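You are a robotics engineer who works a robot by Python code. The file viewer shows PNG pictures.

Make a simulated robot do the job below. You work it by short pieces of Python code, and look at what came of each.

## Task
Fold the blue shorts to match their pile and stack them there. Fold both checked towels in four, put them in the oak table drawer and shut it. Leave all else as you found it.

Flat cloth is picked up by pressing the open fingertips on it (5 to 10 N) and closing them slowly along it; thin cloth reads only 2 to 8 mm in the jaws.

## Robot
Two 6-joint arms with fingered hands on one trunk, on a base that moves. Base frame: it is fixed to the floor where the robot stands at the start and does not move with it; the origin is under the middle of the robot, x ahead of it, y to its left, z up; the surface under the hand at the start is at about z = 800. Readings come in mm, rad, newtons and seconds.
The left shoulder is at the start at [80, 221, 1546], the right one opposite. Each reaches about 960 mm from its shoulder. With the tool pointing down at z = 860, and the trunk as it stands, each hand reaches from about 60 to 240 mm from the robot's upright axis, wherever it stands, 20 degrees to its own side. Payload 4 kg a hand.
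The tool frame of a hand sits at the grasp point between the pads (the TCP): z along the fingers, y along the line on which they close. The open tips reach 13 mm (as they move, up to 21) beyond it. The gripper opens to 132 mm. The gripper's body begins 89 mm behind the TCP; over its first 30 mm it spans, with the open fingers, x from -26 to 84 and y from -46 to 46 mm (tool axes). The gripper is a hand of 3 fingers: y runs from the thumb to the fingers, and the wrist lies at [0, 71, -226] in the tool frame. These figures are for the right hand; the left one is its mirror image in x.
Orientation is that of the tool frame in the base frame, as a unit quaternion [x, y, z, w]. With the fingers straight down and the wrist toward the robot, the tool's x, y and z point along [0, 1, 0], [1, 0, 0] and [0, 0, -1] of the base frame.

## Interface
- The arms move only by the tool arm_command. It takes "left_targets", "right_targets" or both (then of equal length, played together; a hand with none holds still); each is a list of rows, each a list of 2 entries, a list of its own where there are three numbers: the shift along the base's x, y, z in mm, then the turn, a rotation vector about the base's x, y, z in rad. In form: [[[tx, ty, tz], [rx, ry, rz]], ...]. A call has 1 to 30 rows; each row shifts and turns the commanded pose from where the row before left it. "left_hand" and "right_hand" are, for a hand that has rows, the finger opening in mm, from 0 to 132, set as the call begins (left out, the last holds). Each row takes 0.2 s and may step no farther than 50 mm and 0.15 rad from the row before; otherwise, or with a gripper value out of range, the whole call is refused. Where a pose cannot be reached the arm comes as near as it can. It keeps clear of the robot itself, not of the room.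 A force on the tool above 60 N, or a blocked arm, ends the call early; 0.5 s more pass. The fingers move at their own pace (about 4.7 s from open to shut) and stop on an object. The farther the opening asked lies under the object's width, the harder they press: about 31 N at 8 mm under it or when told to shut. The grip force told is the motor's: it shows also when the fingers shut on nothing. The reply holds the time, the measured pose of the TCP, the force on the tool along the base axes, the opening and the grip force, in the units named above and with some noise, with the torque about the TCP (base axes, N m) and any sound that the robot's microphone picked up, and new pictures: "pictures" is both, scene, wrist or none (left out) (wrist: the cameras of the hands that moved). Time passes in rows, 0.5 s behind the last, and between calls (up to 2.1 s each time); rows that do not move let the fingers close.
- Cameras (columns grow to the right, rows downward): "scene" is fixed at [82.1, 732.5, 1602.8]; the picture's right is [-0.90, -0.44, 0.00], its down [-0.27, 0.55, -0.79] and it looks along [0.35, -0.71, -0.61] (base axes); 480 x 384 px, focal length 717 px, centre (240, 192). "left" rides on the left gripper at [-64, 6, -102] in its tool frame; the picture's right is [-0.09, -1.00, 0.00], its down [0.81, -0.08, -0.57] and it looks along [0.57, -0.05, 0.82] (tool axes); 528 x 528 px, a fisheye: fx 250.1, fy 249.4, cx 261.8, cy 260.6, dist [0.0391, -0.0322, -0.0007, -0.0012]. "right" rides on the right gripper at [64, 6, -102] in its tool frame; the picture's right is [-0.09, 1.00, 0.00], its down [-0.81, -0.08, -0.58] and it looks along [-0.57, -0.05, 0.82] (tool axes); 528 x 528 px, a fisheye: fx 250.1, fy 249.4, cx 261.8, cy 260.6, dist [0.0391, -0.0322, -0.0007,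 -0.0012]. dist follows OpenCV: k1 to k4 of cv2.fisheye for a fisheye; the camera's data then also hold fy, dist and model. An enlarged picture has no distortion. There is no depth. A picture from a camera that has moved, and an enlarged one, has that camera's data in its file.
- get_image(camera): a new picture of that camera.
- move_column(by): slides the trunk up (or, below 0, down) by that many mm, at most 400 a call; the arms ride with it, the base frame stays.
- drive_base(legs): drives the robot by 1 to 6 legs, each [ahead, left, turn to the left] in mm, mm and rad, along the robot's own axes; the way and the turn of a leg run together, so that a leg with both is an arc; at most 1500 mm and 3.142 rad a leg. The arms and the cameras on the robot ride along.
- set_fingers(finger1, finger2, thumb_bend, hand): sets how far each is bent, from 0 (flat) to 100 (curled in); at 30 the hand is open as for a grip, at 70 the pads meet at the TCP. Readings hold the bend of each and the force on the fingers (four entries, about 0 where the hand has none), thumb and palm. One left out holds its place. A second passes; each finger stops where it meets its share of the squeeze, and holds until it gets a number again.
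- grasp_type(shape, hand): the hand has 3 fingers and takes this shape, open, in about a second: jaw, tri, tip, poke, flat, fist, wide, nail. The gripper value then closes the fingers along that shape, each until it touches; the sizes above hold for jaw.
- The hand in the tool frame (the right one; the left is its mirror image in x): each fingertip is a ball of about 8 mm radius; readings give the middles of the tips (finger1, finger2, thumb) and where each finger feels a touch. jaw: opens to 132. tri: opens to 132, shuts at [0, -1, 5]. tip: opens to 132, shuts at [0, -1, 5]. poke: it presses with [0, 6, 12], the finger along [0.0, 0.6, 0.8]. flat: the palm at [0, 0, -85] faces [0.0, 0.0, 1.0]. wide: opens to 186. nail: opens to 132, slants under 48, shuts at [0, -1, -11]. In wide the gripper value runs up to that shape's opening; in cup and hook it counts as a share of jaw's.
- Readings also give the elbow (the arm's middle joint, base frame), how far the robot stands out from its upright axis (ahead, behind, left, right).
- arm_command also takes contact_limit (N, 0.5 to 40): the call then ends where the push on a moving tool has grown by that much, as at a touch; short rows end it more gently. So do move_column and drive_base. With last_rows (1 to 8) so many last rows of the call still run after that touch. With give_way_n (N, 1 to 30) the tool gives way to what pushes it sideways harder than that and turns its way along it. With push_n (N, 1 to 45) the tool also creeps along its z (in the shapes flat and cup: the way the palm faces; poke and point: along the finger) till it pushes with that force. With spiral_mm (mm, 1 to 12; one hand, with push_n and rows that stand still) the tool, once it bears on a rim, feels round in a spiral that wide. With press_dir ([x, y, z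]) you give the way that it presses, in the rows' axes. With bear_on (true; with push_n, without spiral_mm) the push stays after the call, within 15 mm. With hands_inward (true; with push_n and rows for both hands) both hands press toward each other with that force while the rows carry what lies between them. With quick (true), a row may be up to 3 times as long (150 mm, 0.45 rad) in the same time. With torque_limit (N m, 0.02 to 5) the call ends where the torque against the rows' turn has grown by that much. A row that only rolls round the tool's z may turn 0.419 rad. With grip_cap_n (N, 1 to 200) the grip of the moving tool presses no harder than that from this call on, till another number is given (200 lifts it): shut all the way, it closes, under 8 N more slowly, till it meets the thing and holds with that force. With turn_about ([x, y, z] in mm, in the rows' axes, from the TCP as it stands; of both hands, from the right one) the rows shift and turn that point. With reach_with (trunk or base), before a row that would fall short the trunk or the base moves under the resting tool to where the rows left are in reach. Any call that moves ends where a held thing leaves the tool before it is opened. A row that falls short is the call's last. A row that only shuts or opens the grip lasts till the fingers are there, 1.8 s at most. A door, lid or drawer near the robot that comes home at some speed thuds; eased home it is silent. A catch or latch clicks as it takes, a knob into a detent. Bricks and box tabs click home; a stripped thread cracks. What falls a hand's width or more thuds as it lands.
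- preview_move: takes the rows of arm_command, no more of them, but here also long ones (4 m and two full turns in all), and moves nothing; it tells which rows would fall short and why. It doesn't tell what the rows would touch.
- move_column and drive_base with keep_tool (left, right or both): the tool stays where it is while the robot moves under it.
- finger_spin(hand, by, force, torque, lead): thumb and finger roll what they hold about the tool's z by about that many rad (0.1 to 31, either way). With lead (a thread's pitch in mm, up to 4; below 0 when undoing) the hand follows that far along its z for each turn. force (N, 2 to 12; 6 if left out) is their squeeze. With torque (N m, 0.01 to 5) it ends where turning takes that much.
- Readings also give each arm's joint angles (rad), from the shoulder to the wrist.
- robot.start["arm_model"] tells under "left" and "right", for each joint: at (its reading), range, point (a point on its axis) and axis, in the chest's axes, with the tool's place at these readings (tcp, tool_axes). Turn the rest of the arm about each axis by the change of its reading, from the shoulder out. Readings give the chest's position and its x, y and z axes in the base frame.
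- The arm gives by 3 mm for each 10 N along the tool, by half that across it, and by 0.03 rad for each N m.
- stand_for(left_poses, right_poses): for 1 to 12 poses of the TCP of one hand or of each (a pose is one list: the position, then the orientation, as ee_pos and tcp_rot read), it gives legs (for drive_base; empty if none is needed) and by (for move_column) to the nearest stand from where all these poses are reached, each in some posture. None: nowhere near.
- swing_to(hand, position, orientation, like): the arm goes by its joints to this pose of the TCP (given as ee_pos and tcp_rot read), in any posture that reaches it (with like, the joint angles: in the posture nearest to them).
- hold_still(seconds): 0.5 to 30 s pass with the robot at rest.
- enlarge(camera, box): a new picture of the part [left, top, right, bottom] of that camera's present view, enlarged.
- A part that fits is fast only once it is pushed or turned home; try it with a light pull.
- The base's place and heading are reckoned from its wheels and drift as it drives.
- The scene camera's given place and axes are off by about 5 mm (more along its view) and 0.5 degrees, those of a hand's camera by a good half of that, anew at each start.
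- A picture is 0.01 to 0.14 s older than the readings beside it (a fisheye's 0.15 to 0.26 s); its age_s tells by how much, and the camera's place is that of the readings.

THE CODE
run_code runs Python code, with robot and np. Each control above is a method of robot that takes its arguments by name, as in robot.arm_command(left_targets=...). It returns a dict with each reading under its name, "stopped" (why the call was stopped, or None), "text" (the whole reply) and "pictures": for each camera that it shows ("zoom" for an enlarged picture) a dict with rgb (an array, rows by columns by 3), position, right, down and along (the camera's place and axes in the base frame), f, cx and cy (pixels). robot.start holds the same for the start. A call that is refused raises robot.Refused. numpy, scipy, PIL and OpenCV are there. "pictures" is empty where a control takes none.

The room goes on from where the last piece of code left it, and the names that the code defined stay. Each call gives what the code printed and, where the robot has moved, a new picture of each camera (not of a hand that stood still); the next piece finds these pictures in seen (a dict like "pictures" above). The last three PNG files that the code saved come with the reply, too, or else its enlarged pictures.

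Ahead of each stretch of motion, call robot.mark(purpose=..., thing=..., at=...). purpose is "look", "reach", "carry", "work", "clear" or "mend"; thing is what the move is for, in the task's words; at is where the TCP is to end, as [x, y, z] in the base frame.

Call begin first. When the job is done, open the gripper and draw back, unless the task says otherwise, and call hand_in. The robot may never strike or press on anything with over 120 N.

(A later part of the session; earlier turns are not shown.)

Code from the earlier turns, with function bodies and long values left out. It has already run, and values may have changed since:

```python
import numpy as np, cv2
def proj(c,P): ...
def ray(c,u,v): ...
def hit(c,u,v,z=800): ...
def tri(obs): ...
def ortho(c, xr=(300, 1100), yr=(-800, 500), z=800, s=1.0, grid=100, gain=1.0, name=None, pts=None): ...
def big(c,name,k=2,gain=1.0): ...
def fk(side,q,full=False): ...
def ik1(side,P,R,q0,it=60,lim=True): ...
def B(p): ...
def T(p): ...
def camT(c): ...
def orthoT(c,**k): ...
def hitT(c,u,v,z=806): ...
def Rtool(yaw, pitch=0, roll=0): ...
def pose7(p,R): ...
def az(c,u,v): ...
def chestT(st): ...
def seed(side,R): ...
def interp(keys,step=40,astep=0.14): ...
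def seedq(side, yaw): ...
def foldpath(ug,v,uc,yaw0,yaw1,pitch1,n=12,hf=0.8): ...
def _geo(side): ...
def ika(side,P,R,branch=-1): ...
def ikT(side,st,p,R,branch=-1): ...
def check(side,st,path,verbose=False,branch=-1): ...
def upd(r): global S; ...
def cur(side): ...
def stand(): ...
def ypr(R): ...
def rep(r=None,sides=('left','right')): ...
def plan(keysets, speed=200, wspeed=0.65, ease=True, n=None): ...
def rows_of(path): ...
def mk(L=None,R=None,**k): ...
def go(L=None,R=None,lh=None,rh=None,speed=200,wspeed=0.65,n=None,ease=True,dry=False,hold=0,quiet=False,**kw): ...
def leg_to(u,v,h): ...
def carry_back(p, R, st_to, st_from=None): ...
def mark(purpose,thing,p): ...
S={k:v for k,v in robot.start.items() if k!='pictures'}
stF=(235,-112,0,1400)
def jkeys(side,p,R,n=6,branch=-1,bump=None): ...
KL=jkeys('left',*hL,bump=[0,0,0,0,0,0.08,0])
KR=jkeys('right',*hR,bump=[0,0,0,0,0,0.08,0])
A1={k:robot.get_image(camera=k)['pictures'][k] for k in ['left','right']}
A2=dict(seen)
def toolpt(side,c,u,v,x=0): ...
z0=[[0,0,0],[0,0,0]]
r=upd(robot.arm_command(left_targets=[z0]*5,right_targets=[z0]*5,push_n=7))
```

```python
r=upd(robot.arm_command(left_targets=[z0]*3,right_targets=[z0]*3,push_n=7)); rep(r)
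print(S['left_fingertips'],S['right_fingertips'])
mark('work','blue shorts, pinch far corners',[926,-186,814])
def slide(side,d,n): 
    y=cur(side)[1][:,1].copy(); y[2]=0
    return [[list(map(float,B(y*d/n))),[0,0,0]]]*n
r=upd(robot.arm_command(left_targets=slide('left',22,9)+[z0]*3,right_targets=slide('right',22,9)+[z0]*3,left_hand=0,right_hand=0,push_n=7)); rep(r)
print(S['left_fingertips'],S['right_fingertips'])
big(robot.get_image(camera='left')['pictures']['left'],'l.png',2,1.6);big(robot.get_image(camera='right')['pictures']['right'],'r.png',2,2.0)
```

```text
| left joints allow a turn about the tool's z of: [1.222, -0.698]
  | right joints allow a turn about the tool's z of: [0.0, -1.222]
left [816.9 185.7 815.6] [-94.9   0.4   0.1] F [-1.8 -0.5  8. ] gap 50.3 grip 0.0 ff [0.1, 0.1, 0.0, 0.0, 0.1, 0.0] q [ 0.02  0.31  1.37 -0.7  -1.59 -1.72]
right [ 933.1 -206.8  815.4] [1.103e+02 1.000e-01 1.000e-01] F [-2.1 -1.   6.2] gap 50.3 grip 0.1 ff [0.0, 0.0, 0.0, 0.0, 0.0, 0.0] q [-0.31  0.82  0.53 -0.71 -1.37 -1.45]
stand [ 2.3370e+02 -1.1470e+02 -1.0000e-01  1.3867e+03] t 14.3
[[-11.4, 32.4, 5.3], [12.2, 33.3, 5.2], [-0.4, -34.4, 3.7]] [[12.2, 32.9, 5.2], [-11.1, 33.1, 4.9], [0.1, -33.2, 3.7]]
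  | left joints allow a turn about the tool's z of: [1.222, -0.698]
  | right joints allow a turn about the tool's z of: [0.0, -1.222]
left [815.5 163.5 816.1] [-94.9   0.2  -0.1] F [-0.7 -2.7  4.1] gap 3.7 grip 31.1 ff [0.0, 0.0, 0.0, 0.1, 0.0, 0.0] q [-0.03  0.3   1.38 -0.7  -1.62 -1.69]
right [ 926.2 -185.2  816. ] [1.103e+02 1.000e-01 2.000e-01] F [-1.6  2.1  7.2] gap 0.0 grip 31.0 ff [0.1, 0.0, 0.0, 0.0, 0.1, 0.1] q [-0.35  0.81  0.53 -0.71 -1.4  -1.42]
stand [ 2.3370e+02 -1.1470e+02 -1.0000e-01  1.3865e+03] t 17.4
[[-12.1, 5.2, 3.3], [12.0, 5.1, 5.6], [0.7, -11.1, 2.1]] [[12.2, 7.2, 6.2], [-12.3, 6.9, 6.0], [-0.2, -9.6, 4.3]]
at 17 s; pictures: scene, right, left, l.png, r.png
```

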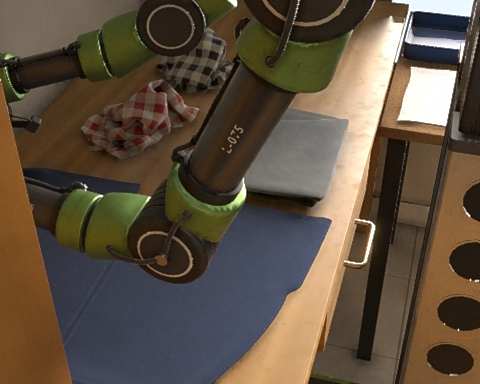

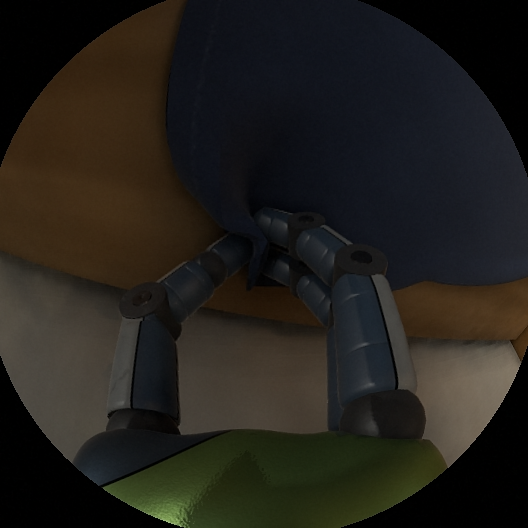

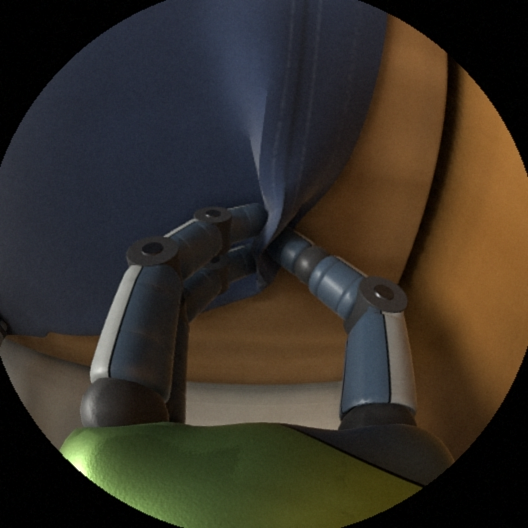

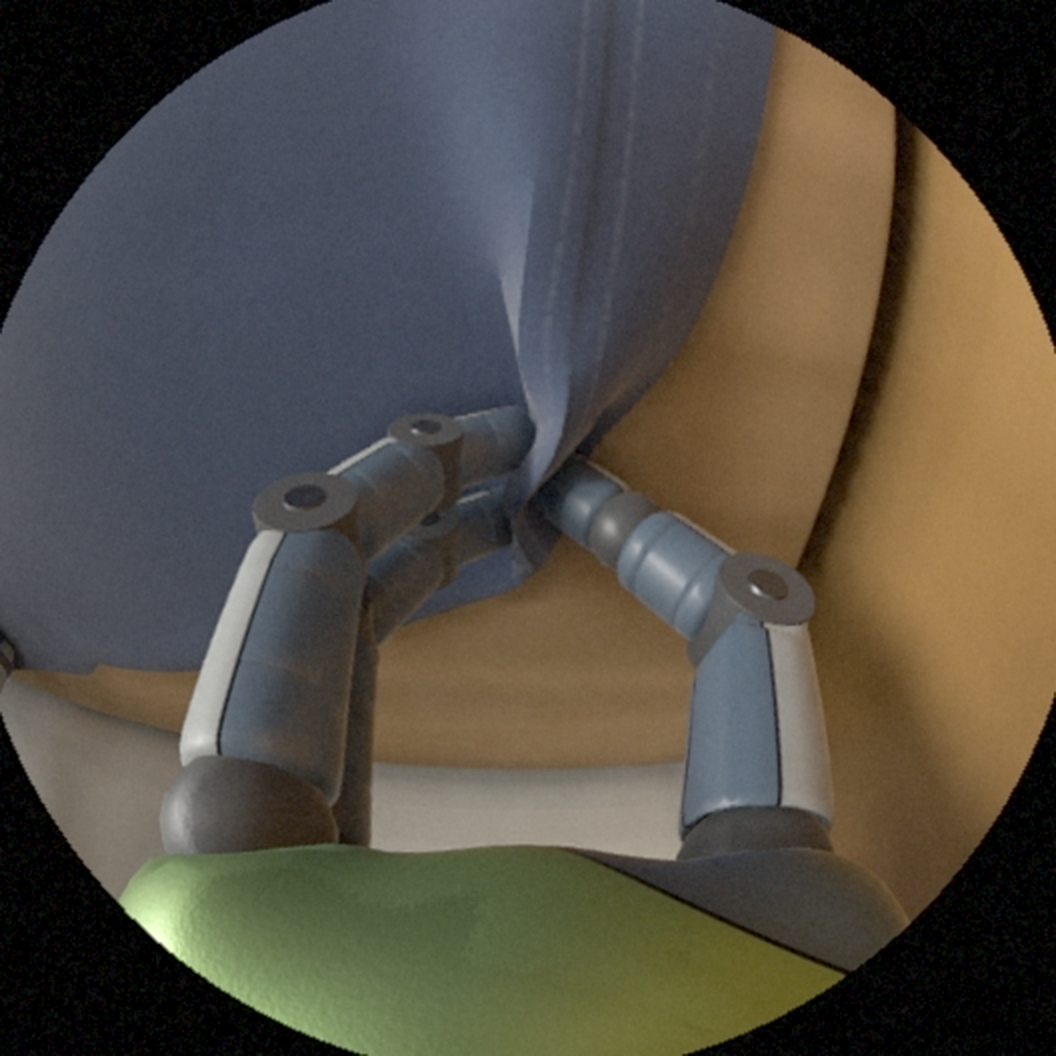

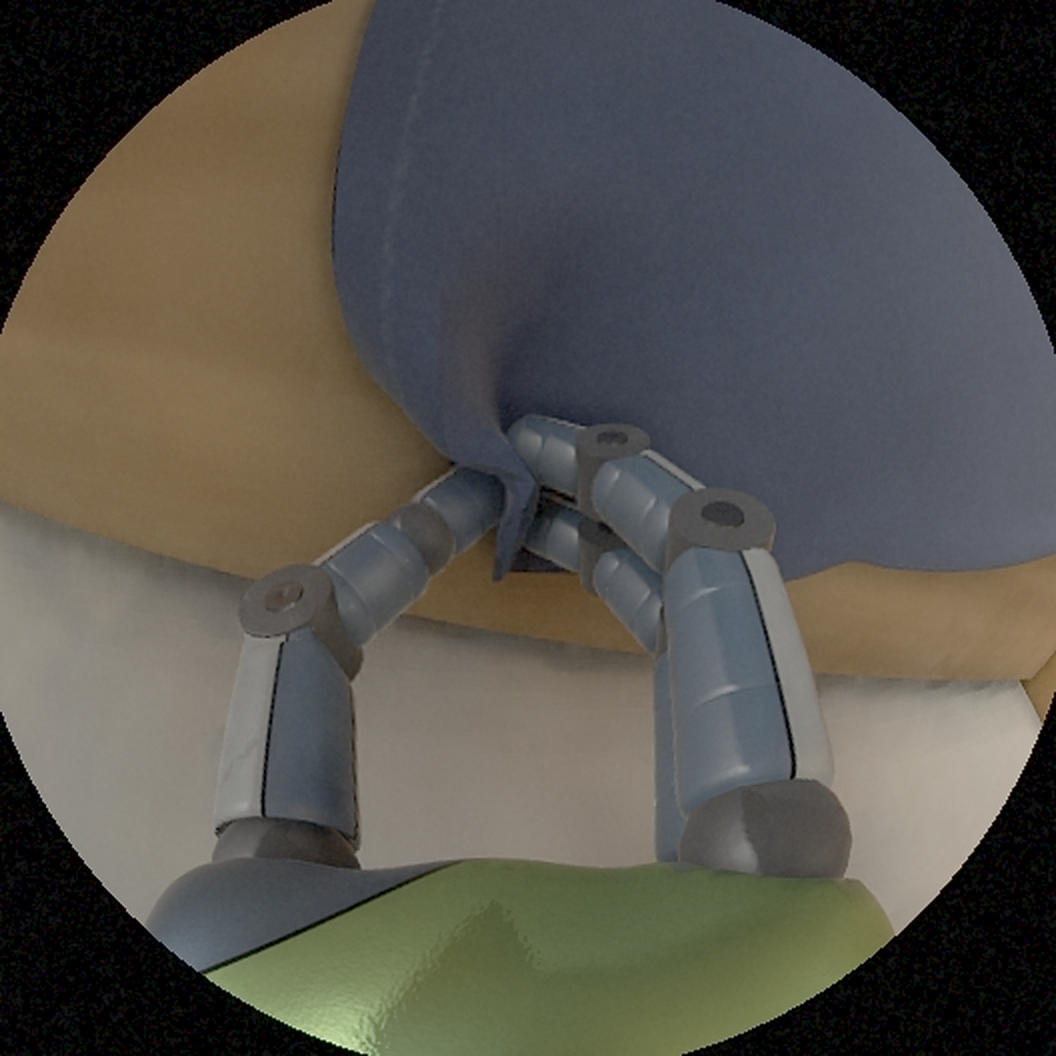

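```python
KL=[([806,164,856],Rtool(-94,5)),([782,164,898],Rtool(-93,14)),([745,164,934],Rtool(-92,22))]
KR=[([910,-185,882],Rtool(108,5)),([865,-185,955],Rtool(105,14)),([790,-185,1015],Rtool(102,22))]
mark('work','blue shorts, fold leg onto leg',[360,-185,825])
P=go(L=KL,R=KR,dry=True,speed=150)
r=go(L=KL,R=KR,speed=150)
big(robot.get_image(camera='left')['pictures']['left'],'l.png',2,1.6);big(robot.get_image(camera='right')['pictures']['right'],'r.png',2,2.0)
```

```text
plan left 10 rows D 423..603 margin 0.33 (j5@5) jump 0.09 elz 1010 elu 340..464 elv 101..103
plan right 10 rows D 470..716 margin 0.05 (j5@10) jump 0.24 elz 1038 elu 438..601 elv -263..-230
every row is in reach
left fingertips at the last pose, as now bent (base frame): [[698.0, 279.0, 923.0], [720.0, 282.0, 932.0], [707.0, 295.0, 930.0]]
right fingertips at the last pose, as now bent (base frame): [[798.0, -51.0, 1001.0], [819.0, -43.0, 1010.0], [813.0, -62.0, 1009.0]]
plan left 10 rows D 423..603 margin 0.33 (j5@5) jump 0.09 elz 1010 elu 340..464 elv 101..103
plan right 10 rows D 470..716 margin 0.05 (j5@10) jump 0.24 elz 1038 elu 438..601 elv -263..-230
  | left joints allow a turn about the tool's z of: [1.222, -0.524]
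  | right joints allow a turn about the tool's z of: [0.0, -1.571]
left [744.6 164.4 931.9] [-91.6  21.6   0.3] F [-0.1 -0.7 -0.9] gap 3.4 grip 30.4 ff [0.0, 0.0, 0.0, 0.0, 0.0, 0.1] q [-0.04 -0.03  2.1  -0.72 -1.66 -1.65]
right [ 788.8 -186.5 1011.7] [101.   21.9  -0.3] F [-0.7  1.3 -0.5] gap 0.0 grip 30.4 ff [0.0, 0.0, 0.0, 0.0, 0.0, 0.0] q [-0.53  0.28  1.95 -0.95 -1.96 -1.62]
stand [ 2.3370e+02 -1.1470e+02 -1.0000e-01  1.3866e+03] t 20.1
at 21 s; pictures: scene, right, left, l.png, r.png
```

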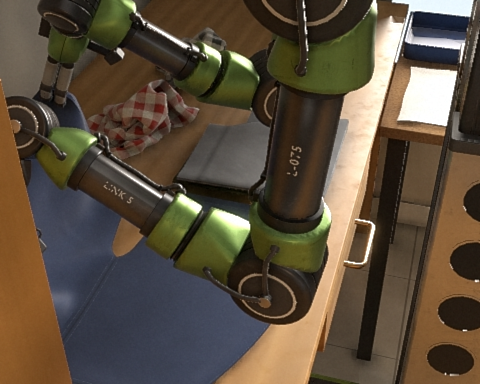

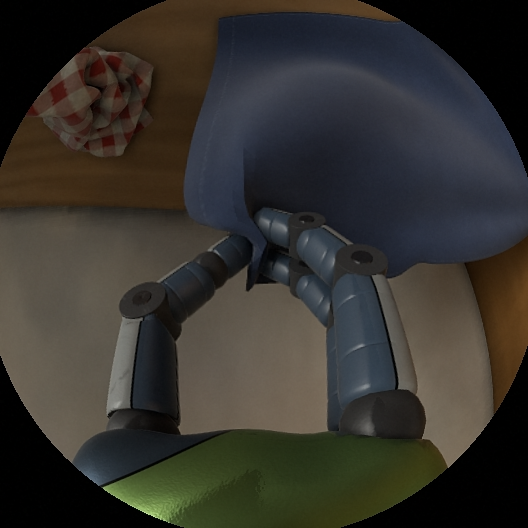

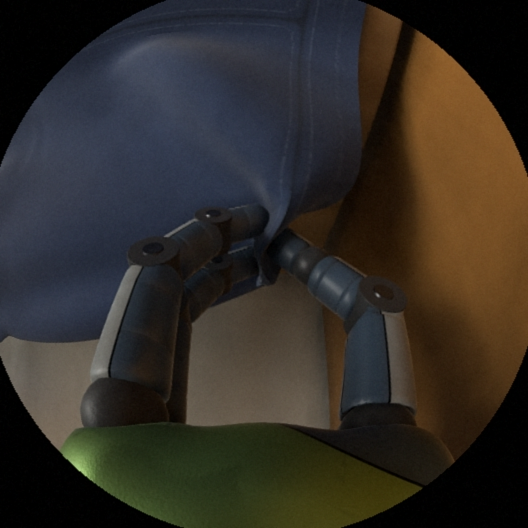

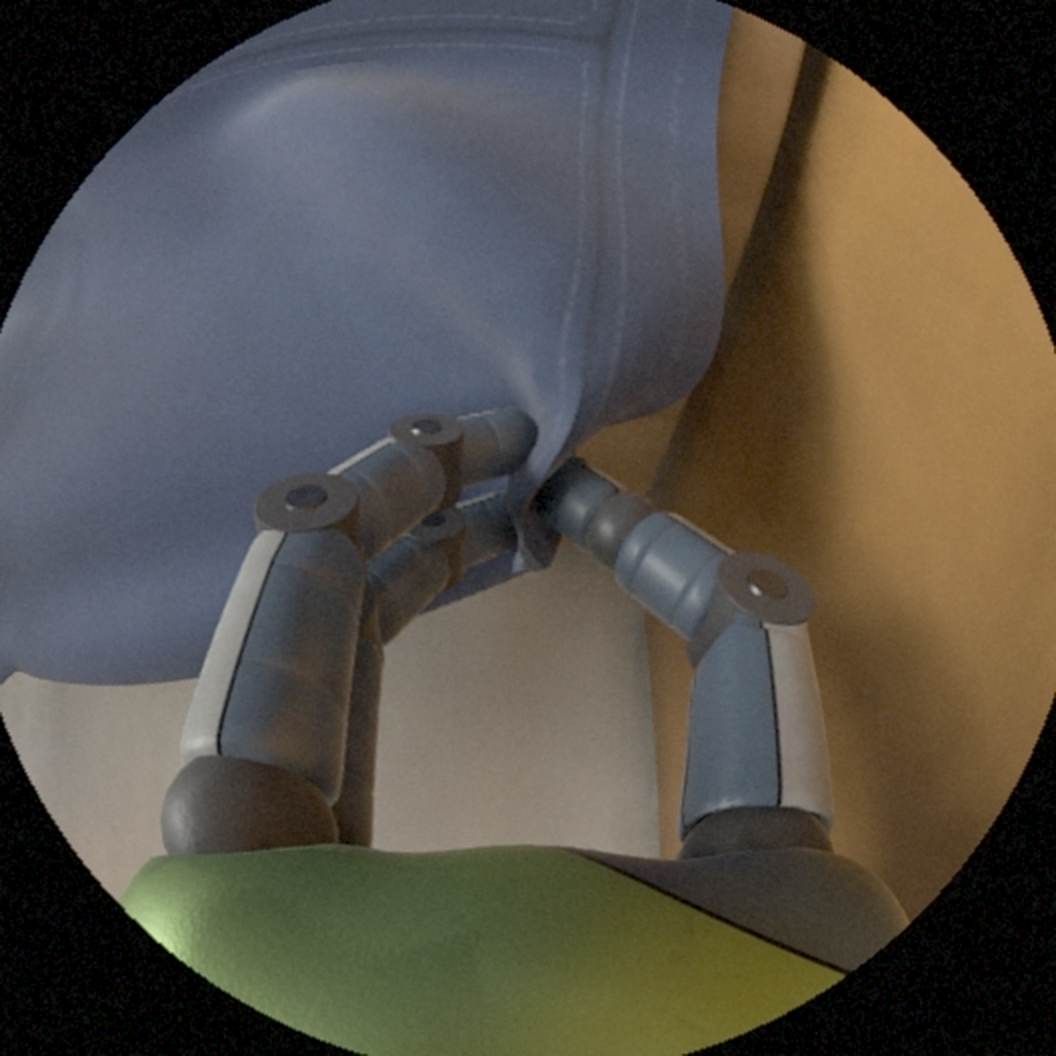

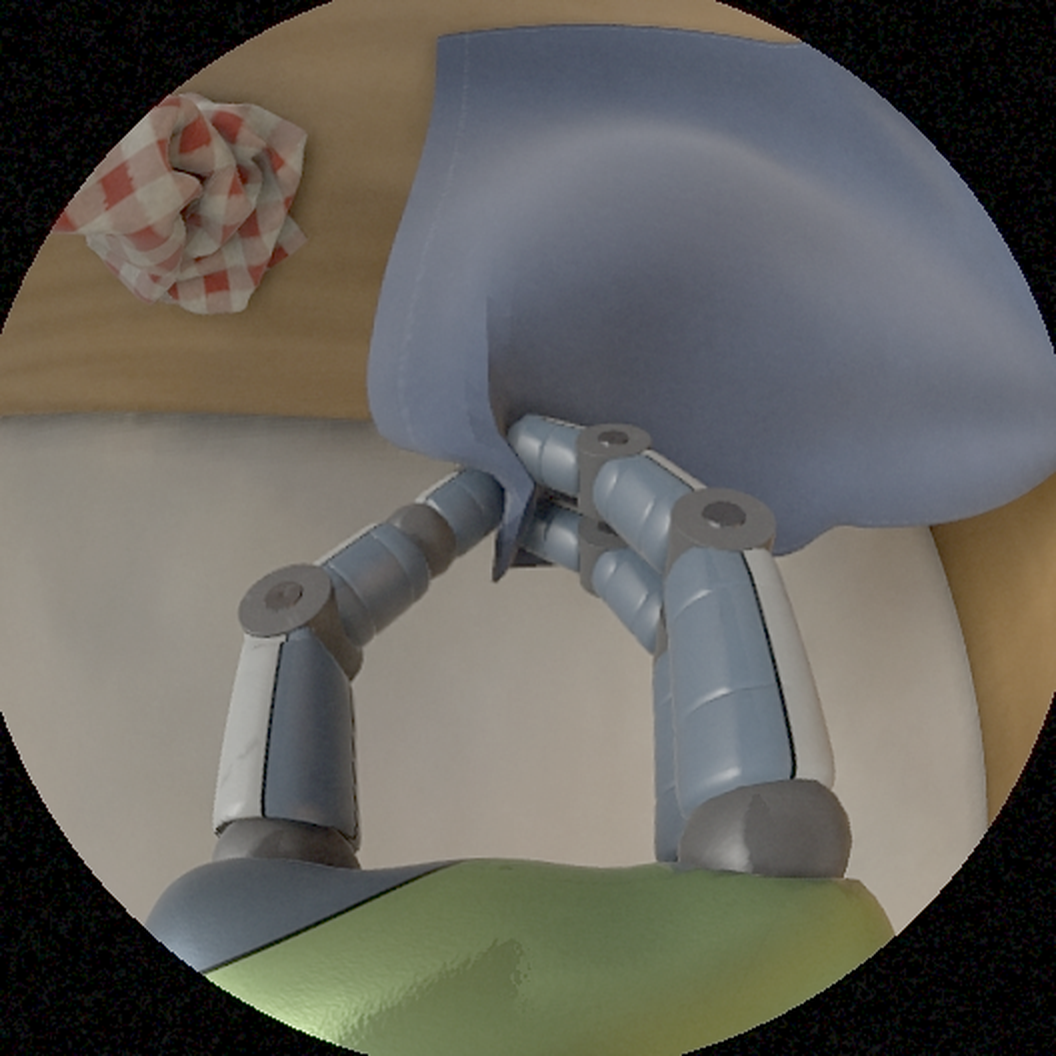

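```python
rep()
for back in [215,240]:
    st=(233.7-back,-114.7,0,1386.6)
    pL=[(np.array([744.6-back,164.4,932]),Rtool(-92,22)),(np.array([490,164,890]),Rtool(-90,40)),(np.array([466,164,832]),Rtool(-90,52))]
    pR=[(np.array([789-back,-186.5,1012]),Rtool(101,22)),(np.array([425,-186,950]),Rtool(100,42)),(np.array([356,-186,832]),Rtool(100,55))]
    P=plan({'left':pL,'right':pR})
    print(back,check('left',st,P['left']),'|',check('right',st,P['right'],True))
```

```text
left [744.6 164.4 931.9] [-91.6  21.6   0.3] F [-0.1 -0.7 -0.9] gap 3.4 grip 30.4 ff [0.0, 0.0, 0.0, 0.0, 0.0, 0.1] q [-0.04 -0.03  2.1  -0.72 -1.66 -1.65]
right [ 788.8 -186.5 1011.7] [101.   21.9  -0.3] F [-0.7  1.3 -0.5] gap 0.0 grip 30.4 ff [0.0, 0.0, 0.0, 0.0, 0.0, 0.0] q [-0.53  0.28  1.95 -0.95 -1.96 -1.62]
stand [ 2.3370e+02 -1.1470e+02 -1.0000e-01  1.3866e+03] t 20.1
[ 574. -186. 1012.] [-0.52  0.29  1.93 -0.94 -1.96 -1.6 ] D 470 e 0.5 el [ 222. -265. 1038.] wr [ 477. -117. 1216.]
[ 553. -186. 1009.] [-0.56  0.22  2.01 -0.96 -1.96 -1.56] D 450 e 0.5 el [ 199. -273. 1029.] wr [ 448. -117. 1209.]
[ 513. -186.  999.] [-0.64  0.09  2.12 -1.01 -1.94 -1.46] D 417 e 0.6 el [ 154. -295. 1016.] wr [ 393. -117. 1190.]
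[ 478. -186.  984.] [-0.73 -0.04  2.19 -1.05 -1.92 -1.31] D 397 e 0.7 el [ 114. -323. 1010.] wr [ 343. -117. 1165.]
[ 447. -186.  966.] [-0.83 -0.16  2.22 -1.1  -1.9  -1.14] D 389 e 0.9 el [  82. -354. 1011.] wr [ 298. -117. 1135.]
[ 421. -186.  946.] [-0.94 -0.26  2.2  -1.14 -1.9  -0.96] D 393 e 1.1 el [  62. -385. 1015.] wr [ 260. -117. 1104.]
[ 398. -186.  921.] [-1.04 -0.33  2.15 -1.16 -1.91 -0.77] D 408 e 1.3 el [  54. -411. 1020.] wr [ 228. -117. 1068.]
[ 379. -186.  889.] [-1.14 -0.38  2.06 -1.16 -1.92 -0.57] D 435 e 1.6 el [  55. -430. 1024.] wr [ 199. -118. 1025.]
[ 362. -186.  852.] [-1.23 -0.39  1.93 -1.15 -1.94 -0.37] D 472 e 1.9 el [  62. -439. 1026.] wr [ 175. -118.  976.]
[ 356. -186.  832.] [-1.27 -0.39  1.85 -1.14 -1.94 -0.26] D 493 e 2.1 el [  66. -439. 1025.] wr [ 165. -118.  951.]
215 D 404..457 margin 0.35 (j5@0) jump 0.14 elz 1009 elu -48..124 elv 104..113 | D 389..492 margin 0.05 (j5@0) jump 0.20 elz 1010 elu 54..221 elv -438..-264
[ 549. -186. 1012.] [-0.52  0.29  1.93 -0.94 -1.96 -1.6 ] D 470 e 0.5 el [ 197. -265. 1038.] wr [ 452. -117. 1216.]
[ 528. -186. 1007.] [-0.56  0.21  2.01 -0.96 -1.95 -1.55] D 450 e 0.5 el [ 171. -275. 1028.] wr [ 421. -117. 1205.]
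[ 489. -186.  992.] [-0.65  0.06  2.12 -1.01 -1.91 -1.41] D 419 e 0.6 el [ 122. -300. 1015.] wr [ 363. -117. 1179.]
[ 454. -186.  973.] [-0.74 -0.08  2.17 -1.06 -1.87 -1.23] D 403 e 0.8 el [  79. -331. 1010.] wr [ 311. -117. 1147.]
[ 426. -186.  951.] [-0.85 -0.2   2.17 -1.11 -1.84 -1.02] D 403 e 1.0 el [  48. -365. 1012.] wr [ 266. -117. 1110.]
[ 401. -186.  924.] [-0.94 -0.28  2.13 -1.14 -1.84 -0.84] D 415 e 1.2 el [  33. -392. 1016.] wr [ 232. -117. 1072.]
[ 380. -186.  891.] [-1.04 -0.34  2.04 -1.16 -1.84 -0.63] D 440 e 1.5 el [  27. -414. 1021.] wr [ 201. -118. 1028.]
[ 363. -186.  853.] [-1.13 -0.37  1.92 -1.17 -1.85 -0.42] D 475 e 1.8 el [  31. -426. 1023.] wr [ 176. -118.  978.]
[ 356. -186.  832.] [-1.17 -0.37  1.84 -1.17 -1.85 -0.31] D 497 e 2.0 el [  34. -428. 1023.] wr [ 165. -118.  951.]
240 D 417..468 margin 0.35 (j5@0) jump 0.15 elz 1010 elu -50..99 elv 104..111 | D 402..496 margin 0.05 (j5@0) jump 0.21 elz 1009 elu 27..196 elv -427..-264
at 21 s; pictures: none, as the robot has not moved
```

```python
mark('work','blue shorts, fold leg onto leg',[358,-186,835])
r=upd(robot.drive_base(legs=[[-215,0,0]])); rep(r)
M1=r['pictures']['scene']
KL=[([497,164,897],Rtool(-90,38)),([473,164,850],Rtool(-90,50))]
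KR=[([432,-186,950],Rtool(100,42)),([364,-186,855],Rtool(100,54))]
r=go(L=KL,R=KR,speed=150)
big(robot.get_image(camera='left')['pictures']['left'],'l.png',2,1.6);big(robot.get_image(camera='right')['pictures']['right'],'r.png',2,2.0)
big(robot.get_image(camera='scene')['pictures']['scene'],'s.png',2,1.3)
```

```text
left [527.  164.1 931.7] [-91.5  21.7   0.3] F [ 0.  -1.  -0.5] gap 3.4 grip 30.7 ff [0.0, 0.0, 0.0, 0.1, 0.0, 0.0] q [-0.04 -0.04  2.1  -0.72 -1.66 -1.65]
right [ 572.  -186.6 1011.5] [100.9  21.9  -0.4] F [-0.7  0.2 -0.1] gap 0.0 grip 30.5 ff [0.1, 0.0, 0.0, 0.0, 0.0, 0.0] q [-0.53  0.28  1.95 -0.95 -1.96 -1.61]
stand [ 1.7500e+01 -1.1500e+02  3.0000e-01  1.3866e+03] t 23.3
plan left 10 rows D 407..442 margin 0.35 (j5@0) jump 0.12 elz 1009 elu -40..123 elv 103..112
plan right 10 rows D 392..470 margin 0.05 (j5@0) jump 0.17 elz 1009 elu 53..219 elv -438..-265
  | left joints allow a turn about the tool's z of: [0.873, -3.491]
  | right joints allow a turn about the tool's z of: [3.316, -2.443]
left [471.9 163.2 850.5] [-90.1  50.2  -0.2] F [-1.9 -2.  -0.3] gap 3.4 grip 30.9 ff [0.1, 0.1, 0.0, 0.0, 0.0, 0.0] q [-0.06 -0.48  2.04 -0.95 -0.98 -0.86]
right [ 363.3 -186.   855.4] [95.8 54.2 -0.1] F [0.5 2.2 1.4] gap 0.0 grip 31.2 ff [0.1, 0.0, 0.0, 0.0, 0.0, 0.0] q [-1.24 -0.39  1.93 -1.16 -1.95 -0.36]
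stand [ 1.7600e+01 -1.1500e+02  3.0000e-01  1.3866e+03] t 26.1
at 26 s; pictures: scene, right, left, l.png, r.png, s.png
```

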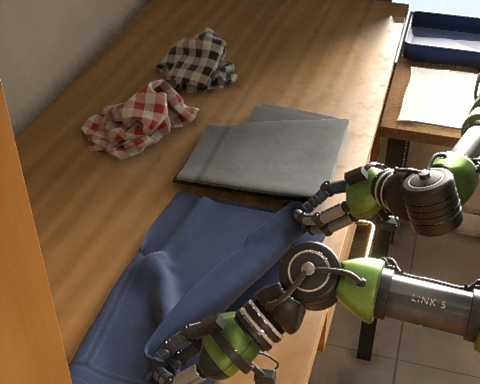

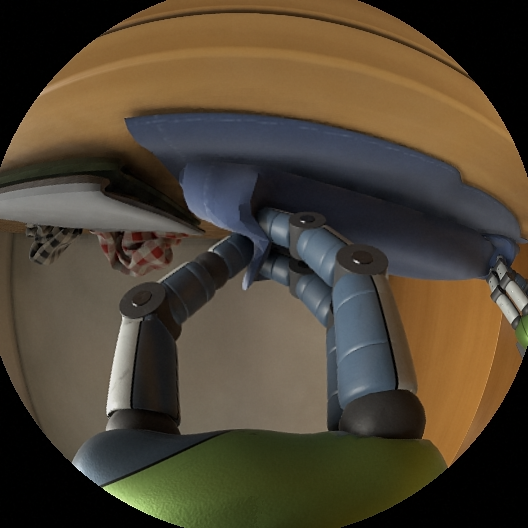

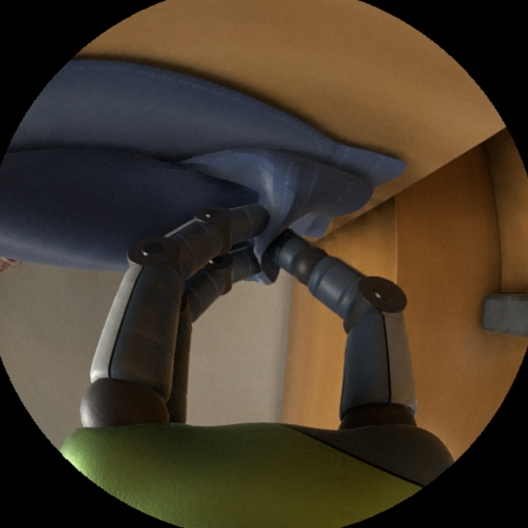

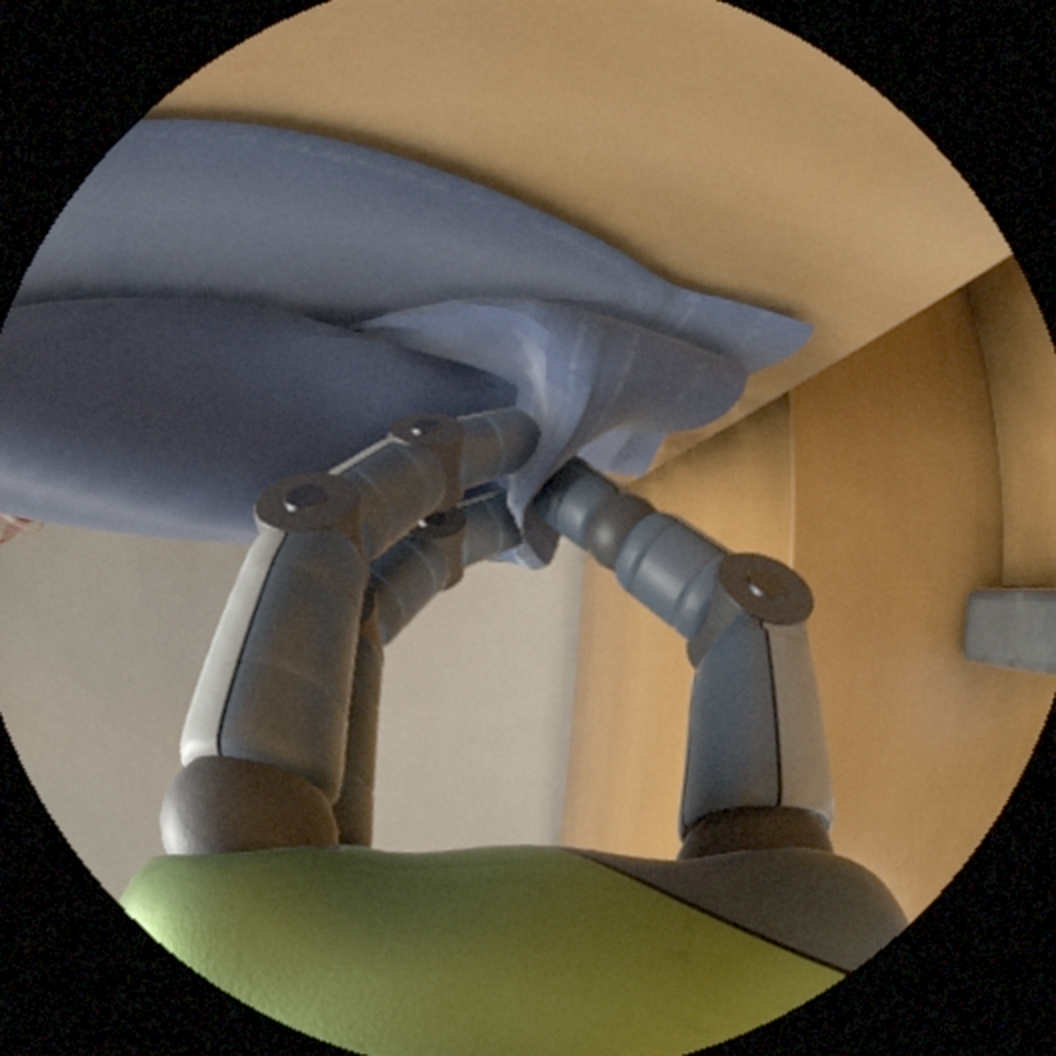

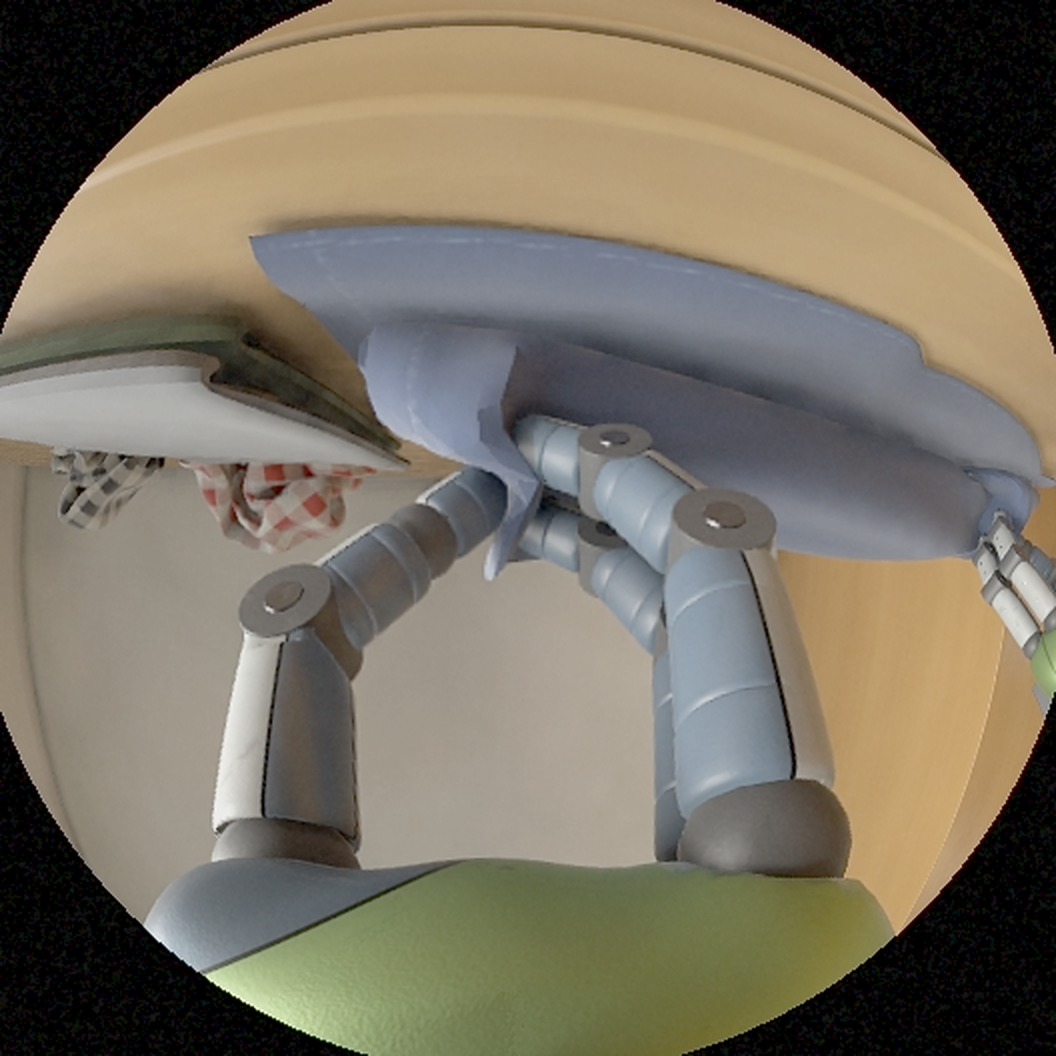

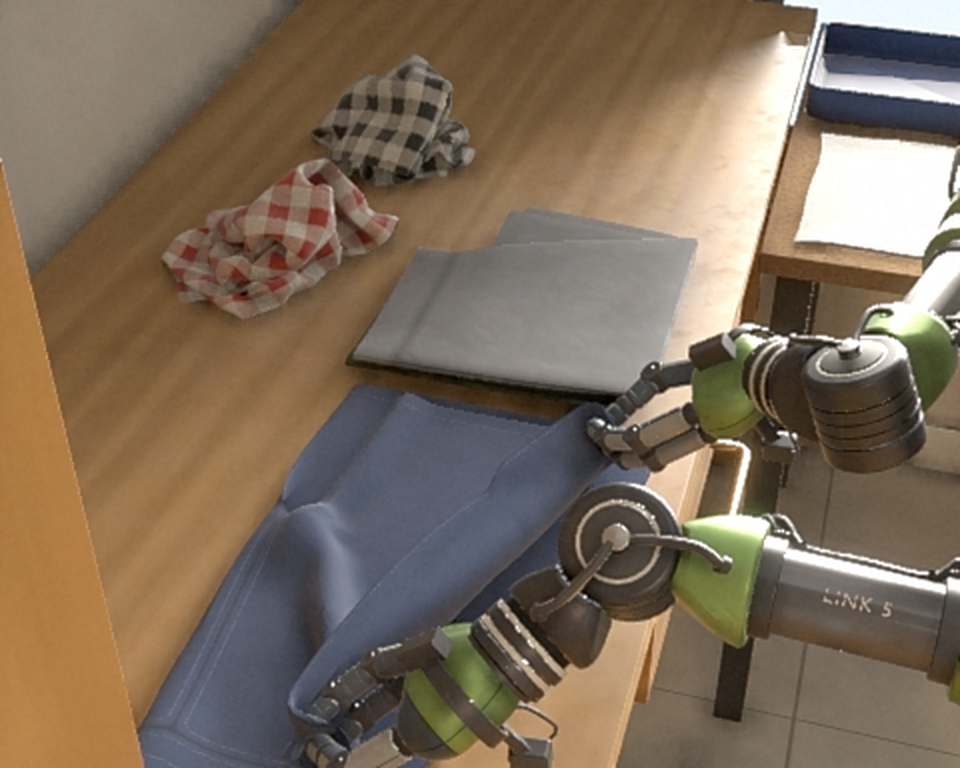

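```python
rep()
sc=robot.get_image(camera='scene')['pictures']['scene']
a=robot.enlarge(camera='scene',box=[60,164,335,384]); z=a['pictures']['zoom']; big(z,'z1.png',2,1.5)
orthoT(z,xr=(280,750),yr=(-320,260),z=806,s=1.8,name='o1.png',gain=1.5,grid=50)
big(M1,'m1.png',2,1.3)
```

```text
left [471.9 163.2 850.5] [-90.1  50.2  -0.2] F [-1.9 -2.  -0.3] gap 3.4 grip 30.9 ff [0.1, 0.1, 0.0, 0.0, 0.0, 0.0] q [-0.06 -0.48  2.04 -0.95 -0.98 -0.86]
right [ 363.3 -186.   855.4] [95.8 54.2 -0.1] F [0.5 2.2 1.4] gap 0.0 grip 31.2 ff [0.1, 0.0, 0.0, 0.0, 0.0, 0.0] q [-1.24 -0.39  1.93 -1.16 -1.95 -0.36]
stand [ 1.7600e+01 -1.1500e+02  3.0000e-01  1.3866e+03] t 26.1
at 26 s; pictures: z1.png, o1.png, m1.png
```

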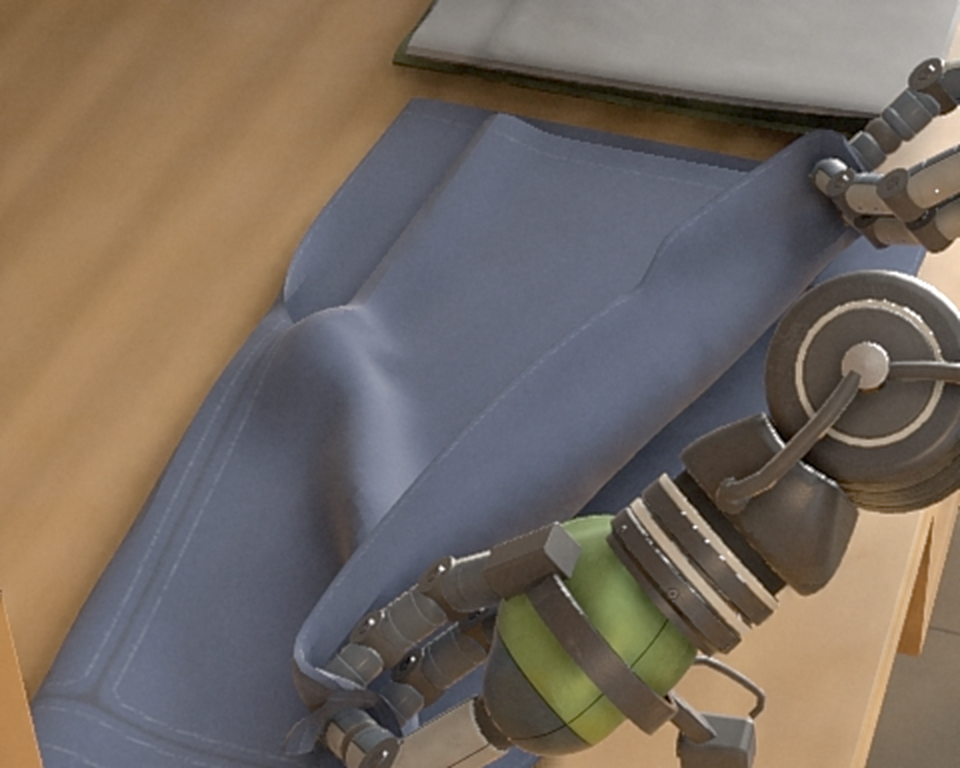

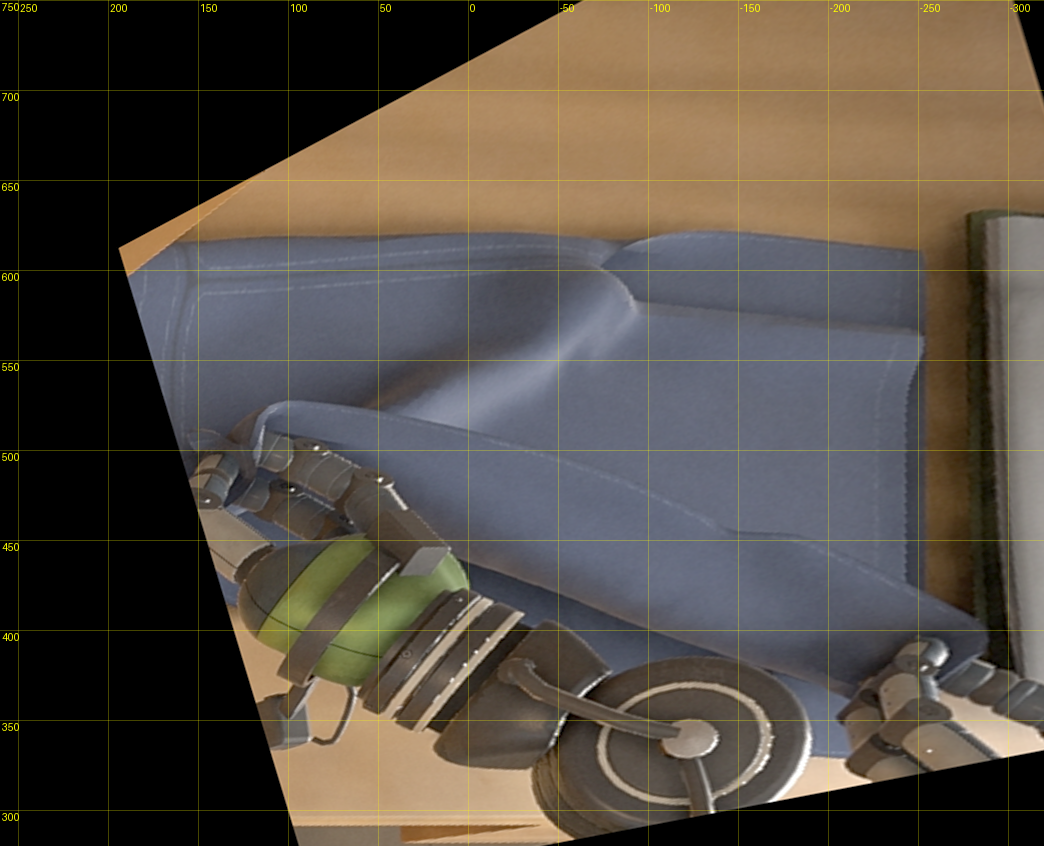

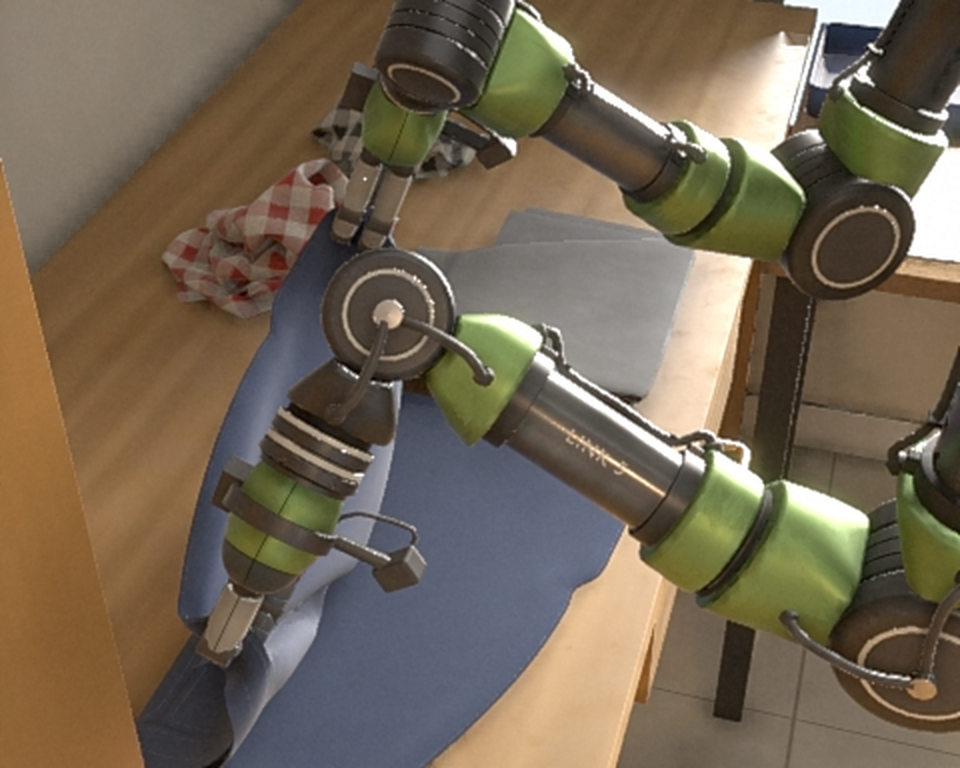

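```python
KL=[([520,164,905],Rtool(-90,50)),([580,164,945],Rtool(-90,48)),([628,164,960],Rtool(-90,45))]
KR=[([440,-186,950],Rtool(100,52)),([540,-186,1022],Rtool(100,48)),([625,-186,1058],Rtool(100,45))]
P=go(L=KL,R=KR,dry=True,speed=170)
```

```text
plan left 11 rows D 419..459 margin 0.45 (j3@5) jump 0.06 elz 1009 elu -42..141 elv 103..113
plan right 11 rows D 401..471 margin 0.07 (j5@0) jump 0.13 elz 1010 elu 52..205 elv -439..-270
every row is in reach
left fingertips at the last pose, as now bent (base frame): [[588.0, 262.0, 948.0], [605.0, 265.0, 965.0], [593.0, 277.0, 958.0]]
right fingertips at the last pose, as now bent (base frame): [[642.0, -75.0, 1044.0], [657.0, -71.0, 1062.0], [652.0, -88.0, 1056.0]]
at 26 s; pictures: scene
```

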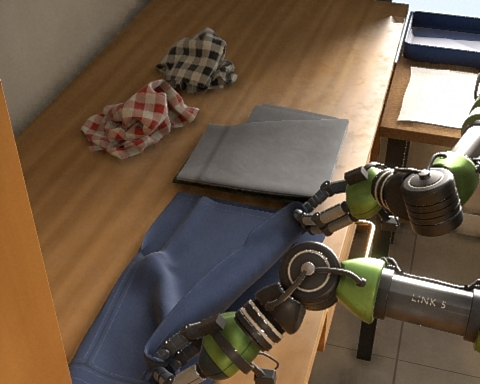

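```python
mark('mend','blue shorts, lay upper leg even',[625,-186,1058])
r=go(L=KL,R=KR,speed=170)
a=robot.enlarge(camera='scene',box=[40,100,395,384]); z=a['pictures']['zoom']; big(z,'z1.png',2,1.5)
big(robot.get_image(camera='left')['pictures']['left'],'l.png',2,1.6);big(robot.get_image(camera='right')['pictures']['right'],'r.png',2,2.0)
```

```text
plan left 11 rows D 419..459 margin 0.45 (j3@5) jump 0.06 elz 1009 elu -42..141 elv 103..113
plan right 11 rows D 401..471 margin 0.07 (j5@0) jump 0.13 elz 1010 elu 52..205 elv -439..-270
  | left joints allow a turn about the tool's z of: [1.222, -1.396]
  | right joints allow a turn about the tool's z of: [0.524, -1.571]
left [628.3 164.5 959.9] [-90.1  44.6   0.1] F [-1.3 -1.   0.1] gap 3.4 grip 30.5 ff [0.0, 0.0, 0.0, 0.0, 0.0, 0.1] q [-0.04  0.02  1.98 -0.75 -1.32 -1.32]
right [ 625.2 -185.5 1058. ] [97.2 44.7 -0.1] F [-0.2 -0.2  0.5] gap 0.0 grip 31.4 ff [0.0, 0.0, 0.0, 0.1, 0.0, 0.1] q [-0.55  0.24  1.99 -1.06 -1.7  -1.35]
stand [ 1.7600e+01 -1.1500e+02  3.0000e-01  1.3866e+03] t 28.9
at 31 s; pictures: scene, right, left, z1.png, l.png, r.png
```

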